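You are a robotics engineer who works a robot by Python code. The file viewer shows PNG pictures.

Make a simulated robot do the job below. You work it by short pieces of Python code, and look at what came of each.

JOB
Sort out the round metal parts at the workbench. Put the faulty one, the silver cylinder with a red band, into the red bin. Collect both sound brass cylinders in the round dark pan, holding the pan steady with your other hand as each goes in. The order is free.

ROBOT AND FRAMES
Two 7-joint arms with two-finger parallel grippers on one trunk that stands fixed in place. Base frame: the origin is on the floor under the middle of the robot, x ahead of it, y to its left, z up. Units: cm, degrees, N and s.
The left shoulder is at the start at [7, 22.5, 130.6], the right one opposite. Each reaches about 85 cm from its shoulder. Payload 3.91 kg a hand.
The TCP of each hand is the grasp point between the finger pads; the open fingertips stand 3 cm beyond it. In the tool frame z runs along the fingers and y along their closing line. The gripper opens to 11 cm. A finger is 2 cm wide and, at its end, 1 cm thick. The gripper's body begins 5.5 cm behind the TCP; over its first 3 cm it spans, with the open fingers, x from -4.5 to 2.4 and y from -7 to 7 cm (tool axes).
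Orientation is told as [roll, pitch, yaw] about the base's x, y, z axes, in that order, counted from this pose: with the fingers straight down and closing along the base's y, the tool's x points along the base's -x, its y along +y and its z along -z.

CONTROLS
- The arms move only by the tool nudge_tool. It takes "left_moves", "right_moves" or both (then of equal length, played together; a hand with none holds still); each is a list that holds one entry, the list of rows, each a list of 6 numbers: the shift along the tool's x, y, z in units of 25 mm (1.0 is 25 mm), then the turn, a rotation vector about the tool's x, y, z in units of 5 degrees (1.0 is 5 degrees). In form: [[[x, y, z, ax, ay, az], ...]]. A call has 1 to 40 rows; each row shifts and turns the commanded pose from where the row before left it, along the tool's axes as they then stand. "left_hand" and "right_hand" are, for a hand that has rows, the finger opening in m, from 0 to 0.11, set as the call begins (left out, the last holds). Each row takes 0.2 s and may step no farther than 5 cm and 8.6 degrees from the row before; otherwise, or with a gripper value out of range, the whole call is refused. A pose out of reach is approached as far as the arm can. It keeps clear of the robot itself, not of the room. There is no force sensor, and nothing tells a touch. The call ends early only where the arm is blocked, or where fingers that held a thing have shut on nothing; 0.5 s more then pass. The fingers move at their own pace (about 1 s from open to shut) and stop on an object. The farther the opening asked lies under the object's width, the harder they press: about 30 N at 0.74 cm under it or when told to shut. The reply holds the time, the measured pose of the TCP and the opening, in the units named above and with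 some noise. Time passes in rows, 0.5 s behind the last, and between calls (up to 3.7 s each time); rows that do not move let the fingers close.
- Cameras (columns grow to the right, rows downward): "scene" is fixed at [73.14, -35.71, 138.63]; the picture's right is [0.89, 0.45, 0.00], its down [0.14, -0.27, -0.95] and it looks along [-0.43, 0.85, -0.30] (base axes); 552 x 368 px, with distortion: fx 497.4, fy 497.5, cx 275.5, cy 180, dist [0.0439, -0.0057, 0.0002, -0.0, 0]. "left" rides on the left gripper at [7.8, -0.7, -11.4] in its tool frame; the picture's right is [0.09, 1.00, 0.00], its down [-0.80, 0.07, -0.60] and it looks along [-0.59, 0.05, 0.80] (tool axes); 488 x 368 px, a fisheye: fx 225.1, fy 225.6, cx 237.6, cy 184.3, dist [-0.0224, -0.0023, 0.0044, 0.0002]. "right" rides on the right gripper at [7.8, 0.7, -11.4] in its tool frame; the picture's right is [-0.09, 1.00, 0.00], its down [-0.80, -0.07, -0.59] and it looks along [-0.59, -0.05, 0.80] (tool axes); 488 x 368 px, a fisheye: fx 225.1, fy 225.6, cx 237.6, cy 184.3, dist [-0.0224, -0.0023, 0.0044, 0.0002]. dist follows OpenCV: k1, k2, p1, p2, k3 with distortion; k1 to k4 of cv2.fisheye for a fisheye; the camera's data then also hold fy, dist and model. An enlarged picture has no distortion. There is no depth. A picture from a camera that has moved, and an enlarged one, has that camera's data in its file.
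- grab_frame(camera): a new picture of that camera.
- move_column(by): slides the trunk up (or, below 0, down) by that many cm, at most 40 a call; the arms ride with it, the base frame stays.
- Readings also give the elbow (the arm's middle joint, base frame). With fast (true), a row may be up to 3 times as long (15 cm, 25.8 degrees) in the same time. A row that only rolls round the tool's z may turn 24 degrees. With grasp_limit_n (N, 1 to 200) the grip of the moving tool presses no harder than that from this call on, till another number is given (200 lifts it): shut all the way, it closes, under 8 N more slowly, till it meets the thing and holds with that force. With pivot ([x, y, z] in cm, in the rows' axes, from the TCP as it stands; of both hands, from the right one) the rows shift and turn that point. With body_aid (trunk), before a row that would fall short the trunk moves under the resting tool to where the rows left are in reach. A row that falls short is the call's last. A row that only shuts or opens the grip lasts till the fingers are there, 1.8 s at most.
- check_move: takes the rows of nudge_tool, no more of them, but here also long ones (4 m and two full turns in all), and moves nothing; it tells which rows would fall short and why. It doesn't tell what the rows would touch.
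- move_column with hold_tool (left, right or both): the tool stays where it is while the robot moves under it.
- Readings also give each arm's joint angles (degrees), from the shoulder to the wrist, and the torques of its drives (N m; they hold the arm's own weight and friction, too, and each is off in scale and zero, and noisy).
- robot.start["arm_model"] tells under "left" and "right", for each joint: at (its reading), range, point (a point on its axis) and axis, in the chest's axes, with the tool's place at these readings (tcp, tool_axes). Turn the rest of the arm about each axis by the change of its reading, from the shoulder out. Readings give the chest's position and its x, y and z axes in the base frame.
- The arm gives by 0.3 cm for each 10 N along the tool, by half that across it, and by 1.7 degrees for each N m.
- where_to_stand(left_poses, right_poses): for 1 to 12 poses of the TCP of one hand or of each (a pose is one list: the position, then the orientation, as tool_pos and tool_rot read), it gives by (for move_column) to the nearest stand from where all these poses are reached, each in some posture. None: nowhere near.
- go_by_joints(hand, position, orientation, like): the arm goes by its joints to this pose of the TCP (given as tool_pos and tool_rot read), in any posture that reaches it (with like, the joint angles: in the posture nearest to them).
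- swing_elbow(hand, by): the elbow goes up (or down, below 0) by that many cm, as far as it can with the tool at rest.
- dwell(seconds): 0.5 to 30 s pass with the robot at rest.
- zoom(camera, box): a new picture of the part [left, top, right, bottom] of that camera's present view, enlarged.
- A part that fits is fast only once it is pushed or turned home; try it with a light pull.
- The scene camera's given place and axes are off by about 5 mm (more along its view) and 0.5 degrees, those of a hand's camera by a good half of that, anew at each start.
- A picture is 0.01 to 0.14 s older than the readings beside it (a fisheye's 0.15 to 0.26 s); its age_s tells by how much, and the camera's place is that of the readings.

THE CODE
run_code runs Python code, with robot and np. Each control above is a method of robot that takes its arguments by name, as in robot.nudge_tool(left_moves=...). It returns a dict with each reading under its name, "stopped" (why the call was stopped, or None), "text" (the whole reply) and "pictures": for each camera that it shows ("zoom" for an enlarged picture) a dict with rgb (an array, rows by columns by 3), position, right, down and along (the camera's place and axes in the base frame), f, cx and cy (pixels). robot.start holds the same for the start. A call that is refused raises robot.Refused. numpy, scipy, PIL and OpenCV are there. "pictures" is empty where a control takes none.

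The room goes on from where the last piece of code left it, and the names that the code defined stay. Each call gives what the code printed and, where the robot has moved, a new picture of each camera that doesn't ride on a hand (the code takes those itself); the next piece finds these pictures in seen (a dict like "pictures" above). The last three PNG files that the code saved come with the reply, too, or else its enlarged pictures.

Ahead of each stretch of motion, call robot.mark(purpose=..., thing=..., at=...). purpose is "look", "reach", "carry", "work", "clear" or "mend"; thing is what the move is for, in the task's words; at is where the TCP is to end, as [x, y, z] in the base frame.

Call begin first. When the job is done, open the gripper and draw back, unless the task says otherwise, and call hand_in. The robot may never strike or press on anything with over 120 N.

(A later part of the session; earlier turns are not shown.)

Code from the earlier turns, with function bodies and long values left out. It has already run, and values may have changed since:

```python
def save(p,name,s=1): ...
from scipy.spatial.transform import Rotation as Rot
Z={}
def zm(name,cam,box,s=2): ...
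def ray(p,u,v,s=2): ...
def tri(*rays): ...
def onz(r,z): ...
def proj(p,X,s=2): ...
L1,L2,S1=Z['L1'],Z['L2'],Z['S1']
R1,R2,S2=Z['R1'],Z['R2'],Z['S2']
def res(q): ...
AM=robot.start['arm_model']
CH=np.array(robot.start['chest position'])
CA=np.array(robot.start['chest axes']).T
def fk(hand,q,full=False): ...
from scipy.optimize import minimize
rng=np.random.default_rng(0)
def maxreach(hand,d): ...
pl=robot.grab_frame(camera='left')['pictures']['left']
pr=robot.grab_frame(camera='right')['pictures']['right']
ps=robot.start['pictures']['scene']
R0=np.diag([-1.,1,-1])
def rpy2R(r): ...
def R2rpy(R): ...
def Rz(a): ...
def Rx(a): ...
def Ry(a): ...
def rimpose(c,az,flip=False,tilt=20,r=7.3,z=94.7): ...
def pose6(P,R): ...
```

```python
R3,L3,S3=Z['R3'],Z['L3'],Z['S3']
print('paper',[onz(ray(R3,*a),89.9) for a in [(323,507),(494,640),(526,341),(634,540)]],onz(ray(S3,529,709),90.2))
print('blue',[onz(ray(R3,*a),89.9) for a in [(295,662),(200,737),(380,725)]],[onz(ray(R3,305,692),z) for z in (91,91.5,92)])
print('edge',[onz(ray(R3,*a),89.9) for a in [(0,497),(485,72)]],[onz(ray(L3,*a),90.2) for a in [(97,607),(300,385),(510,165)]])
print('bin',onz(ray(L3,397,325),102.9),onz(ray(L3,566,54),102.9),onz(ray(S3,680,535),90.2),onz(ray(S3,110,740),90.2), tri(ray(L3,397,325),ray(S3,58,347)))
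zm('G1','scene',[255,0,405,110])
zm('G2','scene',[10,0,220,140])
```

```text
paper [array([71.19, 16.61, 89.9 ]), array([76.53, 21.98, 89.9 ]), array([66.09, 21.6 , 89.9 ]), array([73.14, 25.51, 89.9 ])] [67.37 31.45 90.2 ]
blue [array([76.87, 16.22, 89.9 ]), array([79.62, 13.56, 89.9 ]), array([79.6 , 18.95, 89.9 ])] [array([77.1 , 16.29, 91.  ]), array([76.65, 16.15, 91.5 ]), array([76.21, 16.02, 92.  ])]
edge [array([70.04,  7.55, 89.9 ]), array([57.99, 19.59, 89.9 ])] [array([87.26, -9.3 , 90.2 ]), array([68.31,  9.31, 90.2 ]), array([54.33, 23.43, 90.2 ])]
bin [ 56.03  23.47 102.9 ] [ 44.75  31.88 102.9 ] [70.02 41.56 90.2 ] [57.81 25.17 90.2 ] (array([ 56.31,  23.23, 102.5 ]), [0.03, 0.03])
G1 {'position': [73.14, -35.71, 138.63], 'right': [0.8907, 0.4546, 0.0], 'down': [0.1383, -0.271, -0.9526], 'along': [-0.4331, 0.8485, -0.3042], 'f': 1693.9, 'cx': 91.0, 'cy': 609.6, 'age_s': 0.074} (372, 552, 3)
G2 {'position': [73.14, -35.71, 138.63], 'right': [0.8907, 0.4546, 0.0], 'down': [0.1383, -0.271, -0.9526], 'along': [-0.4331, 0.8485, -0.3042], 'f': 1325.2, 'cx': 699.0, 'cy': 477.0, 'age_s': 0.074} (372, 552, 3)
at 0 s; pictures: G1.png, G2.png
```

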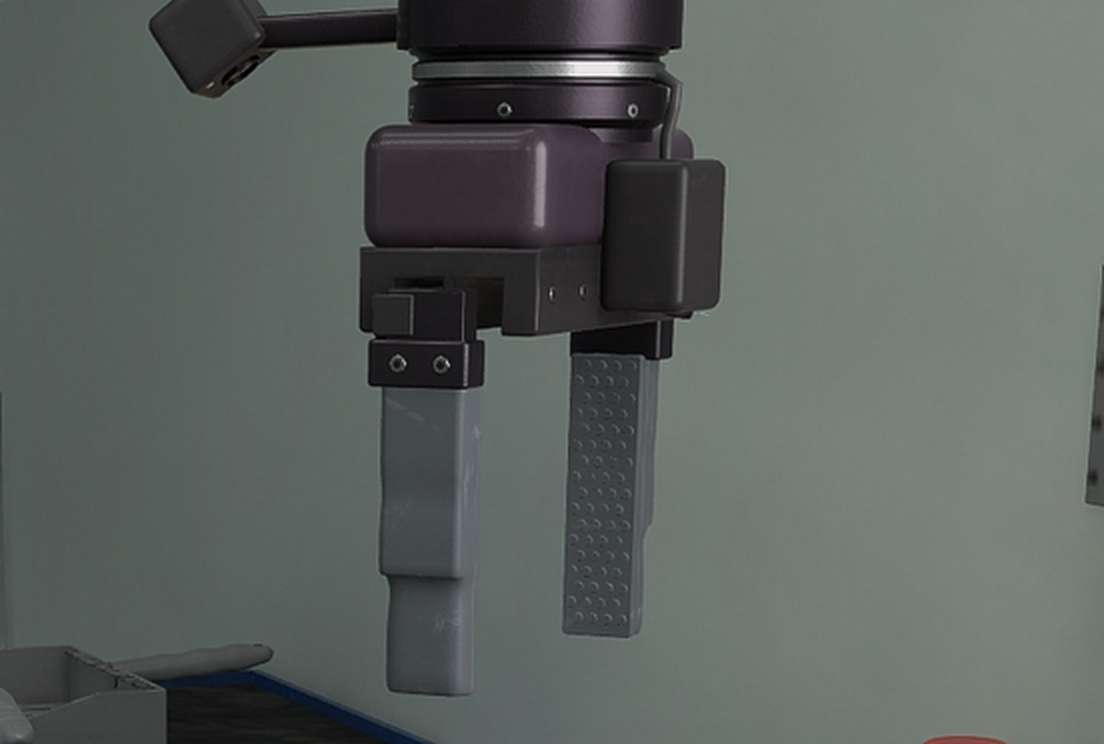

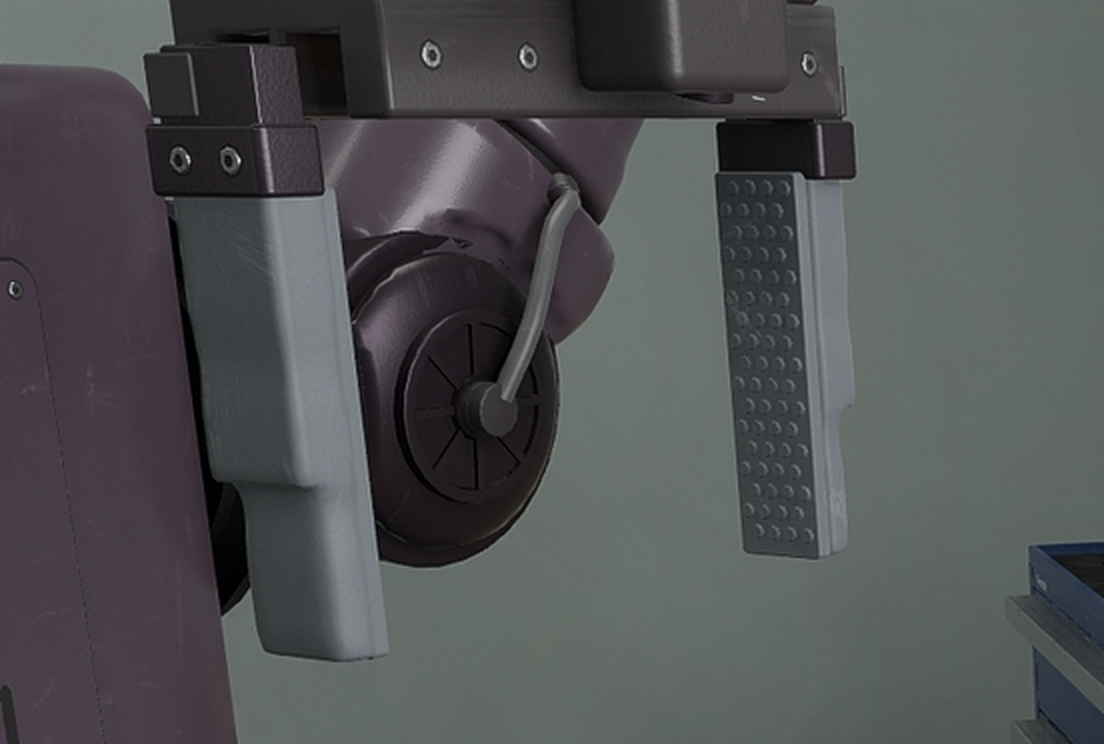

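```python
def ik(hand,P,R,q0,chz,margin=True):
    b=np.array(AM[hand]['range']);ch=CH.copy();ch[2]=chz
    Pc=CA.T@(np.array(P)-ch);Rc=CA.T@R
    def con(x):
        p,T=fk(hand,x[:7]*50)
        return np.r_[(p-Pc)/10,Rot.from_matrix(T.T@Rc).as_rotvec()]
    x0=np.r_[np.array(q0)/50,0]
    s=minimize(lambda x:-x[7],x0,method='SLSQP',constraints=[{'type':'eq','fun':con},{'type':'ineq','fun':lambda x:np.r_[x[:7]-b[:,0]/50-x[7],b[:,1]/50-x[:7]-x[7]]}],options={'maxiter':100})
    return np.round(s.x[:7]*50,0),round(s.x[7]*50,1),round(float(np.abs(con(s.x)).max()),4)
qL=np.array(AM['left']['at']);qR=np.array(AM['right']['at'])
C0=(31,70.1);C1=(67,19)
Lp={'silver':([37.1,53.8,99.5],rpy2R([0,0,-20])),'bin':([57.5,36,96.5],rpy2R([0,0,-37])),
'pan0':rimpose(C0,-120,True),'pan0up':rimpose(C0,-120,True,z=111),'pan1up':rimpose(C1,-120,True,z=111),'pan1':rimpose(C1,-120,True),
'A':([44,46.2,100],rpy2R([0,0,-120])),'inup':([68,21,112],rpy2R([0,0,-120])),'in':([68,21,97],rpy2R([0,0,-120])),'B':([48.5,53.6,100],rpy2R([0,0,-120]))}
for h in (0,8,15,22):
    print('h',h);q=qL
    for n,(P,R) in Lp.items():
        o=ik('left',P,R,q,130.47-h);print('  ',n,*o)
        if o[2]<1e-3:q=o[0]
    for az in (-110,-127,-145):
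        print('   R',az,*ik('right',*rimpose(C1,az,True),qR,130.47-h))
```

```text
h 0
   silver [-19. 115. -15.  97. -52.  19.  85.] 31.9 0.0
   bin [-68. 149.  25.  72. -42.  33.  98.] -2.1 0.0
   pan0 [-53.  55.  55.  98. -71. -32.  32.] 12.6 0.0
   pan0up [-76.  64.  93. 104. -94. -17.  46.] -9.5 0.0
   pan1up [-83. 176.  88.  44. -97. -14.  99.] -28.6 0.0
   pan1 [-97. 178.  78.  39. -80. -15.  99.] -31.0 0.0
   A [-41. 122.  11.  96. -53.  20.  -2.] 25.0 0.0
   inup [-65. 179.  17.  45. -41.  65.  28.] -32.0 0.0
   in [-84. 179.  20.  36. -36.  55.  30.] -31.7 0.0
   B [-51. 132.   4.  77. -40.  36.  -5.] 15.0 0.0
   R -110 [  78.  -27. -146.    7.  -37.   50.  182.] -10.4 0.0
   R -127 [  80.  -22. -104.   17.  -58.   10.  171.] 1.0 0.0
   R -145 [ 61. -17. -47.  32. -54. -53. 154.] 6.1 0.0
h 8
   silver [ -7. 122. -19. 100. -59.  27.  84.] 25.2 0.0
   bin [-62. 143.  37.  73. -61.  31.  87.] 3.6 0.0
   pan0 [-65.  60.  73. 103. -83. -25.  41.] 1.4 0.0
   pan0up [ -86.   69.  115.  100. -104.  -11.   48.] -20.4 0.0
   pan1up [ -74.  179.   85.   38. -102.   -6.   95.] -32.3 0.0
   pan1 [-93. 175.  92.  43. -92. -23.  98.] -28.1 0.0
   A [-27. 125.   7.  98. -62.  27.  -4.] 22.4 0.0
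   inup [-56. 181.   6.  48. -18.  76.  46.] -34.0 0.0
   in [-74. 178.  22.  41. -44.  58.  25.] -30.8 0.0
   B [-43. 127.  15.  75. -64.  34. -18.] 20.2 0.0
   R -110 [  92.  -22. -126.   20.  -53.   41.  171.] 0.9 0.0
   R -127 [ 85. -16. -82.  25. -70.  -7. 165.] 6.6 0.0
   R -145 [ 69. -17. -43.  34. -69. -55. 166.] 5.6 0.0
h 15
   silver [ -1. 128. -17.  99. -65.  35.  82.] 19.0 0.0
   bin [-60. 141.  48.  69. -78.  29.  78.] 5.8 0.0
   pan0 [-74.  64.  90. 104. -92. -18.  46.] -7.8 0.0
   pan0up [ -98.   76.  138.   92. -116.  -11.   47.] -32.3 0.0
   pan1up [ -69.  187.  187.  -16.  -97. -113.   75.] -40.3 0.0
   pan1 [-84. 175.  88.  44. -96. -15. 100.] -28.4 0.0
   A [-19. 130.   6.  97. -67.  35.  -6.] 17.1 0.0
   inup [-83. 184. -19. -12. -48. 117.  17.] -1.7617555788260554e+17 0.0
   in [-103.  184.  -15.  -23.  -54.  107.   14.] -36.9 0.0
   B [-107.  122.  -66.  -50.  -89.  167.  -40.] -52.1 0.0
   R -110 [ 100.  -21. -124.   23.  -58.   45.  170.] 1.7 0.0
   R -127 [ 91. -17. -77.  24. -77.  -7. 166.] 6.0 0.0
   R -145 [ 75. -20. -32.  32. -78. -63. 169.] 2.6 0.0
h 22
   silver [  0. 135. -14.  95. -72.  43.  77.] 12.5 0.0
   bin [-52. 146.  43.  65. -83.  37.  73.] 1.0 0.0
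   pan0 [ -83.   68.  108.  102. -101.  -13.   48.] -17.1 0.0
   pan0up [-138.   72.  178.   83. -118.   -5.   43.] -72.3 0.0
   pan1up [-233.  -24.  178.   31.  -81.   86.   87.] -167.4 0.0
   pan1 [-223.  -23.  178.   73.   -3.   56.  164.] -157.3 0.0
   A [-14. 136.   6.  93. -73.  43. -12.] 10.9 0.0
   inup [-64. 177.   8.  12.  31. 107.  91.] -30.0 0.0
   in [-80. 174.   6.   7.  71.  98. 126.] -27.4 0.0
   B [-70. 129. -78. -29. 115.  17. 134.] -31.2 0.0
   R -110 [ 107.  -24. -130.   20.  -59.   56.  173.] -0.7 0.0
   R -127 [103. -22. -92.  19. -79.  15. 171.] 1.3 0.0
   R -145 [ 86. -23. -24.  23. -84. -65. 172.] -0.4 0.0
at 0 s; pictures: none, as the robot has not moved
```

```python
for name,q0 in (('up',[120,50,-130,90,-60,40,90]),('down',[30,50,-20,90,-50,-60,90])):
  for h in (-5,0,5,10):
    print(name,'h',h);q=np.array(q0)
    for n,(P,R) in Lp.items():
        o=ik('left',P,R,q,130.47-h);print('  ',n,*o, np.round(fk('left',o[0],True)[2][3]+[0,0,130.47-h]))
        if o[2]<1e-3 and o[1]>-5:q=o[0]
```

```text
up h -5
   silver [ 114.   87. -134.   90.  -71.    1.   72.] 13.4 0.0 [ 10.  52. 136.]
   bin [  92.   38. -124.   61.  -61.   17.   79.] 22.8 0.0 [ 31.  39. 135.]
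   pan0 [ 140.  133. -133.   93.  -67.  -40.   19.] 13.9 0.0 [ -5.  45. 120.]
   pan0up [ 50. 121. -69. 109. -58.  -3.  55.] 25.7 0.0 [ -4.  49. 145.]
   pan1up [  75.  -18.  -45.    8. -244. -111.  243.] -159.8 0.0 [ 34.  12. 130.]
   pan1 [ 51.   3. -34.  43. -58. -81.  50.] 25.6 0.0 [ 31.  23. 118.]
   A [  13.    8.   32.   97.    0. -112. -153.] 2.6 0.0 [ 15.  28. 107.]
   inup [  58.   -1.   -1.   52.   -0. -109. -118.] 5.9 0.0 [ 33.  22. 121.]
   in [ 58.   3.  -2.  28. -31. -84. -90.] 25.7 0.0 [ 33.  24. 121.]
   B [  25.   18.   33.   76.   -0. -107. -157.] 8.3 0.0 [ 20.  33. 111.]
up h 0
   silver [-19. 115. -15.  97. -52.  19.  85.] 31.9 0.0 [ 12.  50. 142.]
   bin [-68. 149.  25.  72. -42.  33.  98.] -2.1 0.0 [ 31.  37. 139.]
   pan0 [-53.  55.  55.  98. -71. -32.  32.] 12.6 0.0 [ -5.  48. 120.]
   pan0up [-76.  64.  93. 104. -94. -17.  46.] -9.5 0.0 [ -4.  50. 128.]
   pan1up [-83. 176.  88.  44. -97. -14.  99.] -28.6 0.0 [ 36.  22. 134.]
   pan1 [ 249.  188. -285.   11.  120. -165.  -96.] -4687890025844648.0 0.3505 [ 34.  16. 120.]
   A [-41. 122.  11.  96. -53.  20.  -2.] 25.0 0.0 [ 19.  47. 142.]
   inup [-65. 179.  17.  45. -41.  65.  28.] -32.0 0.0 [ 35.  22. 142.]
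   in [-84. 179.  20.  36. -36.  55.  30.] -31.7 0.0 [ 37.  22. 132.]
   B [-51. 132.   4.  77. -40.  36.  -5.] 15.0 0.0 [ 23.  44. 142.]
up h 5
   silver [-10. 119. -18. 100. -56.  24.  85.] 27.7 0.0 [ 11.  49. 139.]
   bin [-64. 145.  32.  73. -54.  32.  91.] 1.8 0.0 [ 30.  39. 135.]
   pan0 [-61.  58.  66. 102. -79. -28.  38.] 5.5 0.0 [ -6.  49. 118.]
   pan0up [ -82.   67.  106.  102. -100.  -13.   47.] -16.2 0.0 [ -3.  51. 125.]
   pan1up [-45. 208. -12.  73.  16.  55. 177.] -61.1 0.0 [ 27.   9. 143.]
   pan1 [  93.    2. -114.   48.  -80.   -1.  106.] 4.2 0.0 [ 37.  21. 126.]
   A [ 132.   71. -141.   94.  -78.   12.  -12.] 5.7 0.0 [ 16.  50. 132.]
   inup [ 114.   -2. -163.   34.  -58.   73.   12.] -16.4 0.0 [ 35.  21. 136.]
   in [  94.   -1. -149.   22.  -64.   55.    5.] -1.9 0.0 [ 37.  21. 126.]
   B [ 121.   63. -139.   70.  -76.   20.  -26.] 8.3 0.0 [ 20.  48. 132.]
up h 10
   silver [ 172.   89. -163.   91. -100.    1.   71.] -15.7 0.0 [  9.  52. 121.]
   bin [ 115.   39. -134.   71.  -71.   27.   81.] 13.2 0.0 [ 29.  40. 130.]
   pan0 [ 52. 120. -72. 108. -57.  -4.  54.] 26.8 0.0 [ -4.  49. 129.]
   pan0up [ 38. 133. -43. 106. -70.  16.  55.] 13.9 0.0 [ -4.  45. 137.]
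   pan1up [ -71.  181.   83.   34. -103.   -4.   92.] -34.0 0.0 [ 35.  20. 130.]
   pan1 [ -70. -139.  -47.   65. -311.   36.  206.] -227.1 0.0 [ 29.   4. 127.]
   A [-24. 126.   7.  98. -63.  29.  -5.] 21.0 0.0 [ 16.  46. 136.]
   inup [ -96.  184. -151.   29.  -56.  234.  -70.] -119.1 0.0 [ 37.  21. 119.]
   in [-71. 178.  21.  42. -44.  60.  25.] -31.0 0.0 [ 36.  23. 129.]
   B [-40. 128.  14.  75. -65.  36. -19.] 18.8 0.0 [ 20.  46. 134.]
down h -5
   silver [-32. 110.  -6.  94. -50.  15.  84.] 34.3 0.0 [ 14.  51. 143.]
   bin [-73. 154.  17.  69. -28.  34. 106.] -7.2 0.0 [ 33.  35. 142.]
   pan0 [ 44. 105. -89.  98. -34. -11.  55.] 41.9 0.0 [  3.  52. 140.]
   pan0up [ 50. 121. -69. 109. -58.  -3.  55.] 25.7 0.0 [ -4.  49. 145.]
   pan1up [  75.  -18.  -45.    8. -244. -111.  243.] -159.8 0.0 [ 34.  12. 130.]
   pan1 [ 51.   3. -34.  43. -58. -81.  50.] 25.6 0.0 [ 31.  23. 118.]
   A [  13.    8.   32.   97.    0. -112. -153.] 2.6 0.0 [ 15.  28. 107.]
   inup [  58.   -1.   -1.   52.   -0. -109. -118.] 5.9 0.0 [ 33.  22. 121.]
   in [ 58.   3.  -2.  28. -31. -84. -90.] 25.7 0.0 [ 33.  24. 121.]
   B [  25.   18.   33.   76.   -0. -107. -157.] 8.3 0.0 [ 20.  33. 111.]
down h 0
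   silver [-19. 115. -15.  97. -52.  19.  85.] 31.9 0.0 [ 12.  50. 142.]
   bin [-68. 149.  25.  72. -42.  33.  98.] -2.1 0.0 [ 31.  37. 139.]
   pan0 [-53.  55.  55.  98. -71. -32.  32.] 12.6 0.0 [ -5.  48. 120.]
   pan0up [-76.  64.  93. 104. -94. -17.  46.] -9.5 0.0 [ -4.  50. 128.]
   pan1up [-83. 176.  88.  44. -97. -14.  99.] -28.6 0.0 [ 36.  22. 134.]
   pan1 [ 249.  188. -285.   11.  120. -165.  -96.] -4687890025844648.0 0.3505 [ 34.  16. 120.]
   A [-41. 122.  11.  96. -53.  20.  -2.] 25.0 0.0 [ 19.  47. 142.]
   inup [-65. 179.  17.  45. -41.  65.  28.] -32.0 0.0 [ 35.  22. 142.]
   in [-84. 179.  20.  36. -36.  55.  30.] -31.7 0.0 [ 37.  22. 132.]
   B [-51. 132.   4.  77. -40.  36.  -5.] 15.0 0.0 [ 23.  44. 142.]
down h 5
   silver [-10. 119. -18. 100. -56.  24.  85.] 27.7 0.0 [ 11.  49. 139.]
   bin [-64. 145.  32.  73. -54.  32.  91.] 1.8 0.0 [ 30.  39. 135.]
   pan0 [-61.  58.  66. 102. -79. -28.  38.] 5.5 0.0 [ -6.  49. 118.]
   pan0up [ -82.   67.  106.  102. -100.  -13.   47.] -16.2 0.0 [ -3.  51. 125.]
   pan1up [-45. 208. -12.  73.  16.  55. 177.] -61.1 0.0 [ 27.   9. 143.]
   pan1 [  93.    2. -114.   48.  -80.   -1.  106.] 4.2 0.0 [ 37.  21. 126.]
   A [ 132.   71. -141.   94.  -78.   12.  -12.] 5.7 0.0 [ 16.  50. 132.]
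   inup [ 114.   -2. -163.   34.  -58.   73.   12.] -16.4 0.0 [ 35.  21. 136.]
   in [  94.   -1. -149.   22.  -64.   55.    5.] -1.9 0.0 [ 37.  21. 126.]
   B [ 121.   63. -139.   70.  -76.   20.  -26.] 8.3 0.0 [ 20.  48. 132.]
down h 10
   silver [ 172.   89. -163.   91. -100.    1.   71.] -15.7 0.0 [  9.  52. 121.]
   bin [ 115.   39. -134.   71.  -71.   27.   81.] 13.2 0.0 [ 29.  40. 130.]
   pan0 [ 52. 120. -72. 108. -57.  -4.  54.] 26.8 0.0 [ -4.  49. 129.]
   pan0up [ 38. 133. -43. 106. -70.  16.  55.] 13.9 0.0 [ -4.  45. 137.]
   pan1up [ -71.  181.   83.   34. -103.   -4.   92.] -34.0 0.0 [ 35.  20. 130.]
   pan1 [ -70. -139.  -47.   65. -311.   36.  206.] -227.1 0.0 [ 29.   4. 127.]
   A [-24. 126.   7.  98. -63.  29.  -5.] 21.0 0.0 [ 16.  46. 136.]
   inup [ -96.  184. -151.   29.  -56.  234.  -70.] -119.1 0.0 [ 37.  21. 119.]
   in [-71. 178.  21.  42. -44.  60.  25.] -31.0 0.0 [ 36.  23. 129.]
   B [-40. 128.  14.  75. -65.  36. -19.] 18.8 0.0 [ 20.  46. 134.]
at 0 s; pictures: none, as the robot has not moved
```

```python
def rows_from(P0,Rm0,poses):
    rows=[];P=np.array(P0,float);R=Rm0
    for Pn,Rn in poses:
        Pn=np.array(Pn,float)
        rows.append([float(x) for x in np.r_[R.T@(Pn-P)/2.5,Rot.from_matrix(R.T@Rn).as_rotvec(degrees=True)/5]])
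        P,R=Pn,Rn
    return rows
cmd={h:(np.array(robot.start[h+'_tool_pos'],float),rpy2R(robot.start[h+'_tool_rot'])) for h in ('left','right')}
def chk(hand,poses,dz=0):
    rows=rows_from(*cmd[hand],[(np.array(P)+[0,0,dz],R) for P,R in poses])
    r=robot.check_move(**{hand+'_moves':[rows]});return r
up=lambda p,d:(np.array(p[0])+[0,0,d],p[1])
seq=[up(Lp['silver'],8),Lp['silver'],up(Lp['silver'],12),up(Lp['bin'],15),Lp['bin'],up(Lp['bin'],13),Lp['pan0up'],Lp['pan0'],Lp['pan0up'],Lp['pan1up'],Lp['pan1'],Lp['pan1up'],up(Lp['A'],10),Lp['A'],up(Lp['A'],12),Lp['inup'],Lp['in']]
for dz in (-5,0,5,10):
    r=chk('left',seq,dz);print(dz,r['text'])
print(r.keys())
for dz in (0,5,10):
  for az in (-127,-145):
    r=chk('right',[up(rimpose(C1,az,True),8),rimpose(C1,az,True)],dz);print('R',dz,az,r['text'])
```

```text
-5 left hand would fall short: row 5, 6, 10, 11, 12, 13, 16, 17 (row 5: joint 1, 2 at its end (1 is at the shoulder); short by 6.1 cm and 0.0 degrees; another posture of the arm reaches the last pose; with body_aid the robot looks for a place from which the rows are in reach)
0 left hand would fall short: row 5, 10, 11, 12, 13, 16, 17 (row 5: joint 1, 2 at its end (1 is at the shoulder); short by 1.1 cm and 0.0 degrees; another posture of the arm reaches the last pose; with body_aid the robot looks for a place from which the rows are in reach)
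5 left hand would fall short: row 10, 11, 12, 13, 16, 17 (row 10: joint 2, 5 at its end (1 is at the shoulder); short by 16.5 cm and 0.0 degrees; another posture of the arm reaches the last pose; with body_aid the robot looks for a place from which the rows are in reach)
10 left hand would fall short: row 4, 10, 11, 12, 13, 16, 17 (row 4: joint 2, 5 at its end (1 is at the shoulder); short by 1.3 cm and 1.0 degrees; another posture of the arm reaches the last pose; with body_aid the robot looks for a place from which the rows are in reach)
dict_keys(['stopped', 'text', 'left hand would fall short', 'pictures'])
R 0 -127 right hand would fall short: row 1, 2 (row 1: joint 5, 7 at its end (1 is at the shoulder); short by 39.3 cm and 40.0 degrees; another posture of the arm reaches the last pose; with body_aid the robot looks for a place from which the rows are in reach)
R 0 -145 right hand would fall short: row 1, 2 (row 1: joint 5, 7 at its end (1 is at the shoulder); short by 39.5 cm and 57.0 degrees; another posture of the arm reaches the last pose; with body_aid the robot looks for a place from which the rows are in reach)
R 5 -127 right hand would fall short: row 1, 2 (row 1: joint 5, 7 at its end (1 is at the shoulder); short by 35.8 cm and 40.0 degrees; another posture of the arm reaches the last pose; with body_aid the robot looks for a place from which the rows are in reach)
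R 5 -145 right hand would fall short: row 1, 2 (row 1: joint 5, 7 at its end (1 is at the shoulder); short by 35.9 cm and 57.0 degrees; another posture of the arm reaches the last pose; with body_aid the robot looks for a place from which the rows are in reach)
R 10 -127 right hand would fall short: row 1, 2 (row 1: joint 5, 7 at its end (1 is at the shoulder); short by 32.6 cm and 40.0 degrees; another posture of the arm reaches the last pose; with body_aid the robot looks for a place from which the rows are in reach)
R 10 -145 right hand would fall short: row 1, 2 (row 1: joint 5, 7 at its end (1 is at the shoulder); short by 32.7 cm and 56.0 degrees; another posture of the arm reaches the last pose; with body_aid the robot looks for a place from which the rows are in reach)
at 0 s; pictures: scene
```

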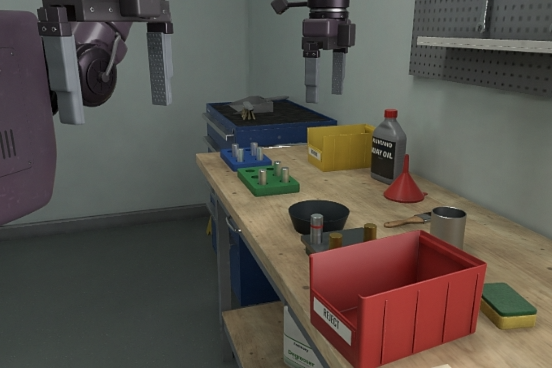

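```python
def zero_model(hand):
    m=AM[hand]; R=np.eye(3);t=np.zeros(3);pts=[];ax=[]
    for i in range(7):
        a=np.array(m['axis'][i]);a=a/np.linalg.norm(a);p=np.array(m['point'][i])
        pts.append(R@p+t);ax.append(R@a)
        Ri=Rot.from_rotvec(a*np.radians(-m['at'][i])).as_matrix()
        t=R@(p-Ri@p)+t;R=R@Ri
    return np.array(pts),np.round(ax)
ZM={h:zero_model(h) for h in ('left','right')}
print(ZM['left'][1],ZM['right'][1])
PSI=np.radians(np.arange(-180,180,2.))
def wrap(a): return (a+180)%360-180
def aik(hand,P,R,chz):
    pts,ax=ZM[hand];ch=CH.copy();ch[2]=chz
    Pc=CA.T@(np.array(P,float)-ch);Rc=CA.T@R
    S=pts[1];W=Pc-19.0*Rc[:,2]-S;d=np.linalg.norm(W)
    u=np.array([2.,0,-30]);f=np.array([-2.,0,-36])
    qs=np.linspace(7,160,400);ds=np.linalg.norm(u+Rot.from_rotvec(np.radians(qs)[:,None]*ax[3]).apply(f),axis=1)
    if d>ds[0]: return None
    q4=np.interp(-d,-ds,qs);R4=Rot.from_rotvec(np.radians(q4)*ax[3]).as_matrix()
    w0=u+R4@f;w0/=np.linalg.norm(w0);e0=u-w0*(u@w0);e0/=np.linalg.norm(e0);B0=np.stack([w0,e0,np.cross(w0,e0)],1)
    w=W/d;dn=np.array([0,0,-1.]);dn=dn-w*(dn@w);dn/=np.linalg.norm(dn);sd=np.cross(w,dn)*(1 if hand=='left' else -1)
    e=np.cos(PSI)[:,None]*dn+np.sin(PSI)[:,None]*sd
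    B=np.stack([np.tile(w,(len(e),1)),e,np.cross(w,e)],2);Ru=B@B0.T
    a=Rot.from_matrix(Ru).as_euler('YXZ',degrees=True);a2=wrap(np.stack([a[:,0]+180,180-a[:,1],a[:,2]+180],1))
    sg=np.array([ax[0][1],ax[1][0],ax[2][2]])
    Rw=np.transpose(Ru@R4,(0,2,1))@Rc@R0.T
    k=int(np.argmax(np.abs(ax[5])))
    b=Rot.from_matrix(Rw).as_euler('Z'+'XY'[k]+'Z',degrees=True);b2=wrap(np.stack([b[:,0]+180,-b[:,1],b[:,2]+180],1))
    sw=np.array([ax[4][2],ax[5][k],ax[6][2]])
    Q=np.array([np.c_[A*sg,np.full(len(e),q4),Bb*sw] for A in (a,a2) for Bb in (b,b2)])
    rg=np.array(AM[hand]['range']);M=np.minimum(Q-rg[:,0],rg[:,1]-Q).min(2)
    return Q,M
def show(hand,P,R,chz,n=''):
    o=aik(hand,P,R,chz)
    if o is None: print('  ',n,'out of reach');return
    Q,M=o;s=''
    for b in range(4):
        ok=M[b]>0
        idx=np.where(ok)[0]
        for g in np.split(idx,np.where(np.diff(idx)>1)[0]+1):
            if len(g):
                j=g[np.argmax(M[b][g])]
                s+=' | b%d psi %d..%d m%d %s'%(b,round(np.degrees(PSI[g[0]])),round(np.degrees(PSI[g[-1]])),M[b][j],np.round(Q[b][j]).astype(int).tolist())
    print('  ',n,s)
show('left',*cmd['left'],130.47,'start');show('right',*cmd['right'],130.47,'startR')
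for h in (0,8):
    print('h',h)
    for n,(P,R) in Lp.items(): show('left',P,R,130.47-h,n)
    for az in (-110,-127,-145):
        for fl in (True,False): show('right',*rimpose(C1,az,fl),130.47-h,'R%d %s'%(az,fl))
```

```text
, -54, -111] | b0 psi 26..92 m27 [-39, 66, 35, 102, 0, -87, -22] | b0 psi 174..178 m0 [143, 34, 146, 102, 0, -30, -63] | b1 psi -180..-28 m22 [109, 0, 124, 102, 0, 54, 69] | b1 psi 26..92 m18 [-26, 56, 31, 102, 0, 96, 154] | b1 psi 174..178 m0 [143, 34, 146, 102, 0, 30, 117] | b2 psi 74..178 m42 [83, 101, -102, 102, 0, -71, -19] | b3 psi 74..178 m22 [-18, 125, -31, 102, 0, 40, 149]
   bin  | b0 psi -144..-114 m8 [105, -14, 138, 76, 0, -53, -83] | b0 psi -58..132 m43 [81, 56, -100, 76, 0, -71, -16] | b1 psi -144..-114 m8 [105, -14, 138, 76, 0, 53, 97] | b1 psi -58..132 m18 [36, 41, -27, 76, 0, 97, 154] | b2 psi 146..150 m0 [-65, 145, 18, 76, 0, -47, -28] | b3 psi 146..150 m0 [-65, 145, 18, 76, 0, 47, 152]
   pan0  | b0 psi -180..-174 m16 [148, 48, 130, 105, 0, -2, 151] | b0 psi -140..86 m33 [-33, 29, 50, 105, 0, -81, -61] | b0 psi 162..178 m17 [152, 50, 129, 105, 0, -1, 22] | b1 psi -180..86 m33 [-33, 29, 50, 105, 0, 81, 119] | b1 psi 176..178 m17 [150, 49, 130, 105, 0, 1, -85] | b2 psi -180..-174 m14 [-32, 132, -50, 105, 0, -2, 151] | b2 psi 56..178 m32 [45, 114, -91, 105, 0, -34, -21] | b3 psi -180..-156 m14 [-32, 132, -50, 105, 0, 2, -29] | b3 psi 56..160 m25 [95, 121, -121, 105, 0, 52, 147] | b3 psi 176..178 m15 [-30, 131, -50, 105, 0, 1, -85]
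   pan0up  | b0 psi -180..-22 m28 [142, 13, 114, 114, 0, -32, -143] | b0 psi 18..72 m18 [-46, 45, 69, 114, 0, -96, -53] | b0 psi 178..178 m1 [169, 26, 119, 114, 0, -18, -94] | b1 psi -180..-22 m29 [140, 12, 113, 114, 0, 34, 36] | b1 psi 18..72 m18 [-46, 45, 69, 114, 0, 96, 127] | b1 psi 178..178 m1 [169, 26, 119, 114, 0, 18, 86] | b2 psi 28..160 m18 [86, 129, -90, 114, 0, -72, -42] | b3 psi 28..160 m18 [86, 129, -90, 114, 0, 72, 138]
   pan1up  | b0 psi -16..0 m3 [46, -20, -2, 74, 0, -112, -30] | b0 psi 40..148 m31 [105, 21, -115, 74, 0, -82, 21] | b1 psi -16..0 m3 [46, -20, -2, 74, 0, 112, 150] | b1 psi 58..148 m12 [105, 21, -115, 74, 0, 82, -159]
   pan1  | b0 psi -22..144 m39 [82, 18, -107, 64, 0, -75, 23] | b1 psi -22..18 m10 [36, -12, -10, 64, 0, 95, 162] | b1 psi 54..144 m16 [93, 12, -128, 64, 0, 65, -155]
   A  | b0 psi -146..-98 m9 [109, -13, 127, 101, 0, -56, 163] | b0 psi -64..-54 m1 [53, -21, 69, 101, 0, -100, 170] | b0 psi 28..102 m40 [53, 87, -70, 101, 0, -74, -106] | b1 psi -156..-98 m14 [114, -9, 132, 101, 0, 51, -15] | b1 psi -64..-28 m7 [42, -16, 58, 101, 0, 108, -3] | b1 psi 28..102 m40 [53, 87, -70, 101, 0, 74, 74] | b2 psi 102..168 m35 [-30, 111, 0, 101, 0, -56, -108] | b3 psi 102..168 m35 [-30, 111, 0, 101, 0, 56, 72]
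   inup  | b0 psi -142..-130 m3 [113, -20, 142, 52, 0, -73, -135] | b0 psi -50..144 m32 [102, 25, -114, 52, 0, -82, -97] | b1 psi -142..-130 m3 [113, -20, 142, 52, 0, 73, 45] | b1 psi -50..144 m32 [102, 25, -114, 52, 0, 82, 83]
   in  | b0 psi -144..-116 m5 [95, -17, 141, 44, 0, -62, -133] | b0 psi -64..144 m41 [82, 22, -103, 44, 0, -73, -98] | b1 psi -144..-116 m5 [95, -17, 141, 44, 0, 62, 47] | b1 psi -64..144 m41 [82, 22, -103, 44, 0, 73, 82]
   B  | b0 psi -132..-62 m5 [88, -7, 105, 80, 0, -74, 166] | b0 psi -24..114 m42 [87, 80, -104, 80, 0, -73, -120] | b1 psi -160..114 m42 [87, 80, -104, 80, 0, 73, 60] | b2 psi 112..176 m20 [-46, 125, 0, 80, 0, -50, -130] | b3 psi 112..176 m20 [-46, 125, 0, 80, 0, 50, 50]
   R-110 True  | b0 psi 0..144 m13 [72, -10, -90, 30, 0, -59, 57] | b1 psi 0..144 m13 [72, -10, -90, 30, 0, 59, -123]
   R-110 False  | b0 psi 0..144 m13 [72, -10, -90, 30, 0, -59, -123] | b1 psi 0..144 m13 [72, -10, -90, 30, 0, 59, 57]
   R-127 True  | b0 psi 0..146 m18 [71, -5, -90, 44, 0, -58, 87] | b1 psi 0..146 m18 [71, -5, -90, 44, 0, 58, -93]
   R-127 False  | b0 psi 0..146 m18 [71, -5, -90, 44, 0, -58, -93] | b1 psi 0..146 m18 [71, -5, -90, 44, 0, 58, 87]
   R-145 True  | b0 psi 4..148 m16 [70, -6, -89, 49, 0, -60, 114] | b1 psi 4..148 m16 [70, -6, -89, 49, 0, 60, -66]
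   R-145 False  | b0 psi 4..148 m16 [70, -6, -89, 49, 0, -60, -66] | b1 psi 4..148 m16 [70, -6, -89, 49, 0, 60, 114]
h 8
   silver  | b0 psi -180..-48 m23 [126, 1, 124, 105, 0, -53, -103] | b0 psi 48..84 m18 [-45, 69, 50, 105, 0, -96, -21] | b0 psi 154..178 m6 [154, 27, 141, 105, 0, -39, -64] | b1 psi -180..-48 m23 [126, 1, 124, 105, 0, 53, 77] | b1 psi 48..84 m14 [-35, 66, 44, 105, 0, 100, 158] | b1 psi 154..178 m6 [154, 27, 141, 105, 0, 39, 116] | b2 psi 48..168 m39 [49, 107, -63, 105, 0, -75, -20] | b3 psi 48..168 m21 [1, 126, -36, 105, 0, 53, 151]
   bin  | b0 psi -146..-122 m6 [116, -15, 140, 81, 0, -57, -80] | b0 psi -54..-26 m5 [50, -17, 43, 81, 0, -109, -77] | b0 psi 28..128 m38 [96, 59, -109, 81, 0, -77, -15] | b1 psi -146..-122 m6 [116, -15, 140, 81, 0, 57, 100] | b1 psi -54..-26 m5 [50, -17, 43, 81, 0, 109, 103] | b1 psi 28..128 m12 [46, 48, -36, 81, 0, 102, 159] | b2 psi 120..148 m9 [-56, 138, 25, 81, 0, -58, -23] | b3 psi 120..148 m9 [-56, 138, 25, 81, 0, 58, 157]
   pan0  | b0 psi -180..78 m26 [-39, 37, 57, 111, 0, -89, -57] | b0 psi 170..178 m8 [161, 37, 122, 111, 0, -7, -94] | b1 psi -180..78 m32 [109, 9, 114, 111, 0, 49, 23] | b1 psi 170..178 m8 [161, 37, 122, 111, 0, 7, 86] | b2 psi -180..-174 m3 [-21, 144, -57, 111, 0, -7, -106] | b2 psi 46..178 m23 [61, 124, -90, 111, 0, -49, -33] | b3 psi -180..-174 m3 [-21, 144, -57, 111, 0, 7, 74] | b3 psi 46..178 m23 [61, 124, -90, 111, 0, 49, 147]
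   pan0up  | b0 psi -176..-46 m26 [142, 3, 105, 113, 0, -45, -136] | b0 psi 42..68 m11 [-52, 53, 81, 113, 0, -103, -51] | b1 psi -176..-46 m26 [142, 3, 105, 113, 0, 45, 44] | b1 psi 42..68 m11 [-52, 53, 81, 113, 0, 103, 129] | b2 psi 42..138 m20 [107, 127, -88, 113, 0, -94, -47] | b3 psi 42..138 m20 [107, 127, -88, 113, 0, 94, 133]
   pan1up  | b0 psi 62..152 m28 [116, 19, -119, 72, 0, -86, 17] | b1 psi 62..152 m9 [108, 22, -107, 72, 0, 92, -163]
   pan1  | b0 psi -18..146 m35 [93, 21, -111, 71, 0, -79, 23] | b1 psi -18..22 m9 [39, -13, -9, 71, 0, 105, 158] | b1 psi 56..146 m15 [100, 17, -123, 71, 0, 73, -157]
   A  | b0 psi -166..-162 m1 [141, 7, 146, 104, 0, -42, -170] | b0 psi -138..-108 m6 [117, -17, 122, 104, 0, -63, 166] | b0 psi -66..-50 m3 [57, -19, 62, 104, 0, -110, 168] | b0 psi 48..92 m28 [-17, 88, 14, 104, 0, -87, -107] | b1 psi -166..-108 m14 [128, -9, 133, 104, 0, 53, -8] | b1 psi -66..-50 m3 [57, -19, 62, 104, 0, 110, -12] | b1 psi 48..92 m28 [-17, 88, 14, 104, 0, 87, 73] | b2 psi 92..160 m40 [-7, 103, -6, 104, 0, -74, -107] | b3 psi 92..160 m40 [-7, 103, -6, 104, 0, 74, 73]
   inup  | b0 psi -142..-126 m4 [119, -19, 142, 49, 0, -81, -134] | b0 psi -52..-40 m2 [78, -21, 42, 49, 0, -113, -136] | b0 psi 40..144 m27 [111, 23, -118, 49, 0, -88, -99] | b1 psi -142..-126 m4 [119, -19, 142, 49, 0, 81, 46] | b1 psi -52..-40 m2 [78, -21, 42, 49, 0, 113, 44] | b1 psi 40..144 m27 [111, 23, -118, 49, 0, 88, 81]
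   in  | b0 psi -142..-128 m3 [106, -19, 142, 51, 0, -67, -135] | b0 psi -52..144 m36 [93, 25, -110, 51, 0, -78, -96] | b1 psi -142..-128 m3 [106, -19, 142, 51, 0, 67, 45] | b1 psi -52..144 m36 [93, 25, -110, 51, 0, 78, 84]
   B  | b0 psi -168..-162 m2 [133, 16, 144, 84, 0, -51, -169] | b0 psi -130..-56 m6 [89, -9, 94, 84, 0, -86, 166] | b0 psi 40..104 m31 [104, 82, -111, 84, 0, -83, -119] | b1 psi -168..-40 m22 [116, 0, 124, 84, 0, 63, -7] | b1 psi 40..104 m31 [104, 82, -111, 84, 0, 83, 61] | b2 psi 100..168 m34 [-32, 112, 10, 84, 0, -69, -123] | b3 psi 100..168 m34 [-32, 112, 10, 84, 0, 69, 57]
   R-110 True  | b0 psi 0..150 m19 [80, -4, -90, 42, 0, -65, 64] | b1 psi 0..150 m19 [80, -4, -90, 42, 0, 65, -116]
   R-110 False  | b0 psi 0..150 m19 [80, -4, -90, 42, 0, -65, -116] | b1 psi 0..150 m19 [80, -4, -90, 42, 0, 65, 64]
   R-127 True  | b0 psi 2..152 m22 [79, -1, -89, 53, 0, -64, 92] | b1 psi 2..152 m22 [79, -1, -89, 53, 0, 64, -88]
   R-127 False  | b0 psi 2..152 m22 [79, -1, -89, 53, 0, -64, -88] | b1 psi 2..152 m22 [79, -1, -89, 53, 0, 64, 92]
   R-145 True  | b0 psi 6..154 m20 [79, -3, -90, 57, 0, -66, 118] | b1 psi 6..154 m20 [79, -3, -90, 57, 0, 66, -62]
   R-145 False  | b0 psi 6..154 m20 [79, -3, -90, 57, 0, -66, -62] | b1 psi 6..154 m20 [79, -3, -90, 57, 0, 66, 118]
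at 0 s; pictures: none, as the robot has not moved
```

```python
print(ZM['left'][1].tolist(),ZM['right'][1].tolist())
def aik(hand,P,R,chz):
    pts,ax=ZM[hand];ch=CH.copy();ch[2]=chz
    Pc=CA.T@(np.array(P,float)-ch);Rc=CA.T@R
    S=pts[1];W6=Pc-19.0*Rc[:,2]-S;N=len(PSI)
    u=np.array([2.1,0,-30]);f=np.array([-1.9,0,-28.5])
    qs=np.linspace(8,165,400);ds=np.linalg.norm(u+Rot.from_rotvec(np.radians(qs)[:,None]*ax[3]).apply(f),axis=1)
    w6=W6/np.linalg.norm(W6);dn=np.array([0,0,-1.]);dn=dn-w6*(dn@w6);dn/=np.linalg.norm(dn);sd=np.cross(w6,dn)*(1 if hand=='left' else -1)
    e=np.cos(PSI)[:,None]*dn+np.sin(PSI)[:,None]*sd
    B=np.stack([np.tile(w6,(N,1)),e,np.cross(w6,e)],2)
    q5s=np.arange(-90,90.1,1.5);F=[];Rus=[];q4s=[]
    R4s=Rot.from_rotvec(np.radians(qs)[:,None]*ax[3]).as_matrix()
    def geo(q5):
        R5=Rot.from_rotvec(np.radians(q5)*ax[4]).as_matrix();g=f+R5@np.array([0,0,-7.5])
        ds=np.linalg.norm(u+R4s@g,axis=1);d=np.linalg.norm(W6)
        if d>ds[0]: return None
        q4=np.interp(-d,-ds,qs);R4=Rot.from_rotvec(np.radians(q4)*ax[3]).as_matrix()
        w0=u+R4@g;w0/=np.linalg.norm(w0);e0=u-w0*(u@w0);e0/=np.linalg.norm(e0);B0=np.stack([w0,e0,np.cross(w0,e0)],1)
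        return q4,B0,R4@R5
    G=[geo(q) for q in q5s];zB=np.einsum('nij,i->nj',B,Rc[:,2])
    F=np.array([zB@(g[1].T@g[2]@ax[5]) if g else np.full(N,np.nan) for g in G])
    out=[]
    sg=np.array([ax[0][1],ax[1][0],ax[2][2]]);k6=int(np.argmax(np.abs(ax[5])))
    I,J=np.where(F[:-1]*F[1:]<=0);I2,J2=np.where(F*np.roll(F,-1,1)<=0)
    I=np.r_[I,I2];J=np.r_[J,J2]
    if not len(I): return None
    Ru=B[J]@np.array([G[i][1].T for i in I]);Rw=np.transpose(Ru@np.array([G[i][2] for i in I]),(0,2,1))@Rc@R0.T
    b=Rot.from_matrix(Rw).as_euler('YXZ' if k6==1 else 'XYZ',degrees=True)
    a=Rot.from_matrix(Ru).as_euler('YXZ',degrees=True);a2=wrap(np.stack([a[:,0]+180,180-a[:,1],a[:,2]+180],1))
    rest=np.c_[[G[i][0] for i in I],q5s[I],b[:,0]*ax[5][k6],b[:,2]*ax[6][2]]
    Q=np.r_[np.c_[a*sg,rest],np.c_[a2*sg,rest]];ps=np.degrees(np.r_[PSI[J],PSI[J]]);br=np.r_[0*J,0*J+1]
    rg=np.array(AM[hand]['range']);M=np.minimum(Q-rg[:,0],rg[:,1]-Q).min(1)
    El=np.tile(Ru@u+S+ch,(2,1))
    return Q,M,ps,br,El
def show(hand,P,R,chz,n=''):
    o=aik(hand,P,R,chz)
    if o is None: print('  ',n,'out of reach');return
    Q,M,ps,br,El=o;s=''
    for b in range(2):
        idx=np.where((M>0)&(br==b))[0];idx=idx[np.argsort(ps[idx])]
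        for g in np.split(idx,np.where(np.diff(ps[idx])>2.5)[0]+1):
            if len(g) and ps[g[-1]]>-20:
                j=g[np.argmax(M[g])]
                s+=' | b%d %d..%d m%d %s'%(b,round(ps[g[0]]),round(ps[g[-1]]),M[j],np.round(Q[j]).astype(int).tolist())
    print('  ',n,s)
show('left',*cmd['left'],130.47,'start');show('right',*cmd['right'],130.47,'startR')
for h in (-8,0,8):
    print('h',h)
    for n,(P,R) in Lp.items(): show('left',P,R,130.47-h,n)
    for az in (-127,-145):
        for fl in (True,False): show('right',*rimpose(C1,az,fl),130.47-h,'R%d %s'%(az,fl))
```

```text
[[0.0, -1.0, -0.0], [1.0, -0.0, 0.0], [-0.0, -0.0, 1.0], [-0.0, -1.0, -0.0], [1.0, -0.0, 0.0], [-0.0, -1.0, -0.0], [-0.0, -0.0, 1.0]] [[0.0, -1.0, -0.0], [-1.0, -0.0, -0.0], [0.0, 0.0, -1.0], [-0.0, -1.0, -0.0], [-1.0, -0.0, -0.0], [0.0, -1.0, -0.0], [0.0, 0.0, -1.0]]
   start  | b1 140..148 m5 [-5, 142, 1, 92, -78, 51, 102]
   startR  | b0 144..148 m1 [150, 9, -106, 95, -82, 58, 171] | b0 162..168 m3 [166, 7, -125, 102, -44, 69, -168]
h -8
   silver  | b0 -20..20 m7 [9, 9, 44, 95, 8, -107, -72] | b0 94..122 m19 [96, 86, -120, 88, -64, 1, 72] | b1 122..178 m25 [-41, 113, -5, 92, -40, 15, 87]
   bin  | b0 -32..26 m21 [37, 6, 4, 56, 62, -93, -105] | b0 84..150 m24 [88, 37, -123, 57, -58, 16, 78]
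   pan0  | b0 -36..108 m34 [-6, 12, 66, 92, -50, -75, -44] | b0 154..178 m11 [158, 71, 135, 96, -14, -7, 70] | b1 54..178 m45 [38, 101, -88, 95, -30, -11, 56]
   pan0up  | b0 -30..26 m10 [8, 11, 63, 112, 4, -105, -98] | b0 86..86 m1 [-65, 60, 74, 103, -82, -25, 41] | b0 170..178 m8 [161, 37, 122, 112, 2, 8, 85] | b1 86..178 m28 [55, 119, -76, 108, -56, -6, 53]
   pan1up  | b0 10..30 m7 [45, 1, -30, 71, 10, -108, -18] | b0 132..164 m13 [106, -1, -134, 56, -70, 19, 116]
   pan1  | b0 -48..166 m25 [49, 3, -37, 42, -46, -78, 41]
   A  | b0 -18..8 m7 [12, 8, 30, 94, 8, -108, -158] | b0 14..18 m2 [11, 22, 10, 88, 58, -113, 169] | b0 94..132 m20 [100, 70, -126, 87, -63, 4, -13] | b1 132..172 m11 [-54, 134, 0, 93, -26, 21, 10]
   inup  | b0 -18..86 m17 [71, 3, 8, 22, -66, -97, -60]
   in  | b0 -64..62 m23 [56, 1, -2, 26, -14, -81, -106]
   B  | b0 -6..4 m12 [25, 16, 34, 73, 0, -102, -158] | b0 96..142 m21 [93, 62, -122, 62, -63, 14, -27] | b1 158..178 m1 [-64, 139, -4, 73, -14, 36, 12]
   R-127 True  | b0 18..26 m0 [54, -23, -20, 17, -21, -54, 86] | b0 30..32 m0 [55, -23, -21, 16, -22, -53, 88] | b0 38..40 m0 [56, -23, -21, 14, -24, -52, 90] | b0 56..56 m0 [58, -23, -22, 12, -26, -51, 92]
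   R-127 False  | b0 18..26 m0 [54, -23, -20, 17, -21, -54, -94] | b0 30..32 m0 [55, -23, -21, 16, -22, -53, -92] | b0 38..40 m0 [56, -23, -21, 14, -24, -52, -90] | b0 56..56 m0 [58, -23, -22, 12, -26, -51, -88]
   R-145 True  | b0 14..68 m2 [52, -21, -38, 25, -27, -53, 123]
   R-145 False  | b0 14..68 m2 [52, -21, -38, 25, -27, -53, -57]
h 0
   silver  | b0 104..106 m1 [-23, 88, 16, 91, -82, -2, 70] | b0 176..178 m1 [143, 34, 146, 102, 0, 30, 113] | b1 106..178 m32 [-17, 115, -16, 98, -51, 19, 85]
   bin  | b0 -14..12 m6 [31, 8, 11, 76, 9, -108, -59] | b0 106..146 m19 [100, 41, -126, 66, -64, 19, 80]
   pan0  | b0 -14..8 m23 [5, 6, 60, 105, 22, -92, -113] | b0 64..94 m12 [-53, 55, 55, 98, -70, -32, 31] | b0 162..178 m17 [152, 50, 129, 105, 0, -1, 83] | b1 64..178 m35 [56, 111, -90, 103, -45, -11, 52]
   pan0up  | b0 178..178 m1 [169, 26, 118, 114, 2, 18, 86] | b1 98..162 m21 [48, 125, -60, 109, -63, 3, 55]
   pan1up  | b0 144..166 m10 [116, -2, -135, 58, -74, 27, 114]
   pan1  | b0 -30..60 m20 [49, 0, -21, 50, -63, -94, 48] | b0 110..162 m15 [92, -1, -128, 47, -69, 8, 112]
   A  | b0 106..122 m10 [117, 73, -131, 92, -74, 7, -13] | b1 116..168 m25 [-41, 122, 11, 96, -54, 20, -3]
   inup  | b0 -4..2 m1 [62, -1, -5, 52, 14, -114, -129] | b0 20..20 m1 [78, 0, 23, 22, -70, -114, -57] | b0 26..28 m2 [79, 1, 22, 19, -72, -113, -55] | b0 40..44 m5 [81, 3, 20, 14, -74, -110, -53]
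   in  | b0 -56..68 m24 [62, 3, 2, 27, -50, -90, -75]
   B  | b0 -8..6 m1 [28, 19, 31, 80, 6, -113, -161] | b0 110..134 m13 [112, 64, -134, 68, -70, 17, -26] | b1 130..176 m15 [-50, 131, 5, 77, -40, 35, -5]
   R-127 True  | b0 2..126 m5 [62, -17, -35, 25, -52, -52, 124] | b0 142..156 m4 [87, -19, -124, 32, -45, 23, -167]
   R-127 False  | b0 2..126 m5 [62, -17, -35, 25, -52, -52, -56] | b0 140..156 m4 [87, -19, -124, 32, -45, 23, 13]
   R-145 True  | b0 6..92 m6 [61, -17, -47, 32, -54, -52, 153] | b0 118..150 m3 [80, -20, -101, 28, -58, -2, -166]
   R-145 False  | b0 6..150 m6 [61, -17, -47, 32, -54, -52, -27]
h 8
   silver  | b0 168..178 m6 [154, 26, 141, 105, 0, 39, 114] | b1 114..168 m24 [-6, 122, -19, 100, -58, 27, 84]
   bin  | b0 118..144 m14 [113, 40, -132, 70, -69, 25, 82] | b1 136..148 m3 [-62, 143, 36, 73, -60, 31, 87]
   pan0  | b0 -30..26 m10 [7, 11, 63, 111, 4, -105, -98] | b0 86..86 m1 [-64, 60, 73, 103, -82, -25, 41] | b0 170..178 m8 [161, 37, 122, 111, 2, 7, 85] | b1 86..178 m28 [56, 119, -77, 108, -56, -7, 53]
   pan0up  | b1 106..146 m15 [42, 131, -47, 107, -69, 13, 55]
   pan1up  | b0 160..170 m7 [124, -5, -139, 55, -76, 37, 109]
   pan1  | b0 10..30 m7 [44, 1, -30, 70, 10, -107, -18] | b0 132..164 m13 [105, 0, -132, 56, -70, 17, 115]
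   A  | b0 114..116 m2 [139, 70, -145, 94, -81, 14, -12] | b1 114..162 m22 [-26, 125, 7, 98, -62, 27, -4]
   inup 
   in  | b0 -16..58 m15 [72, 3, 10, 22, -68, -99, -59]
   B  | b0 122..130 m4 [126, 62, -139, 69, -80, 21, -28] | b1 122..170 m20 [-42, 127, 15, 75, -63, 34, -18]
   R-127 True  | b0 8..122 m6 [83, -16, -76, 24, -70, -12, 162] | b0 134..160 m8 [98, -15, -122, 43, -48, 26, -162]
   R-127 False  | b0 8..160 m8 [95, -14, -113, 39, -56, 20, 9]
   R-145 True  | b0 10..70 m5 [69, -17, -42, 35, -69, -56, 166] | b0 104..160 m6 [91, -16, -100, 38, -64, 1, -158]
   R-145 False  | b0 10..160 m6 [83, -16, -79, 33, -70, -19, 8]
at 0 s; pictures: none, as the robot has not moved
```

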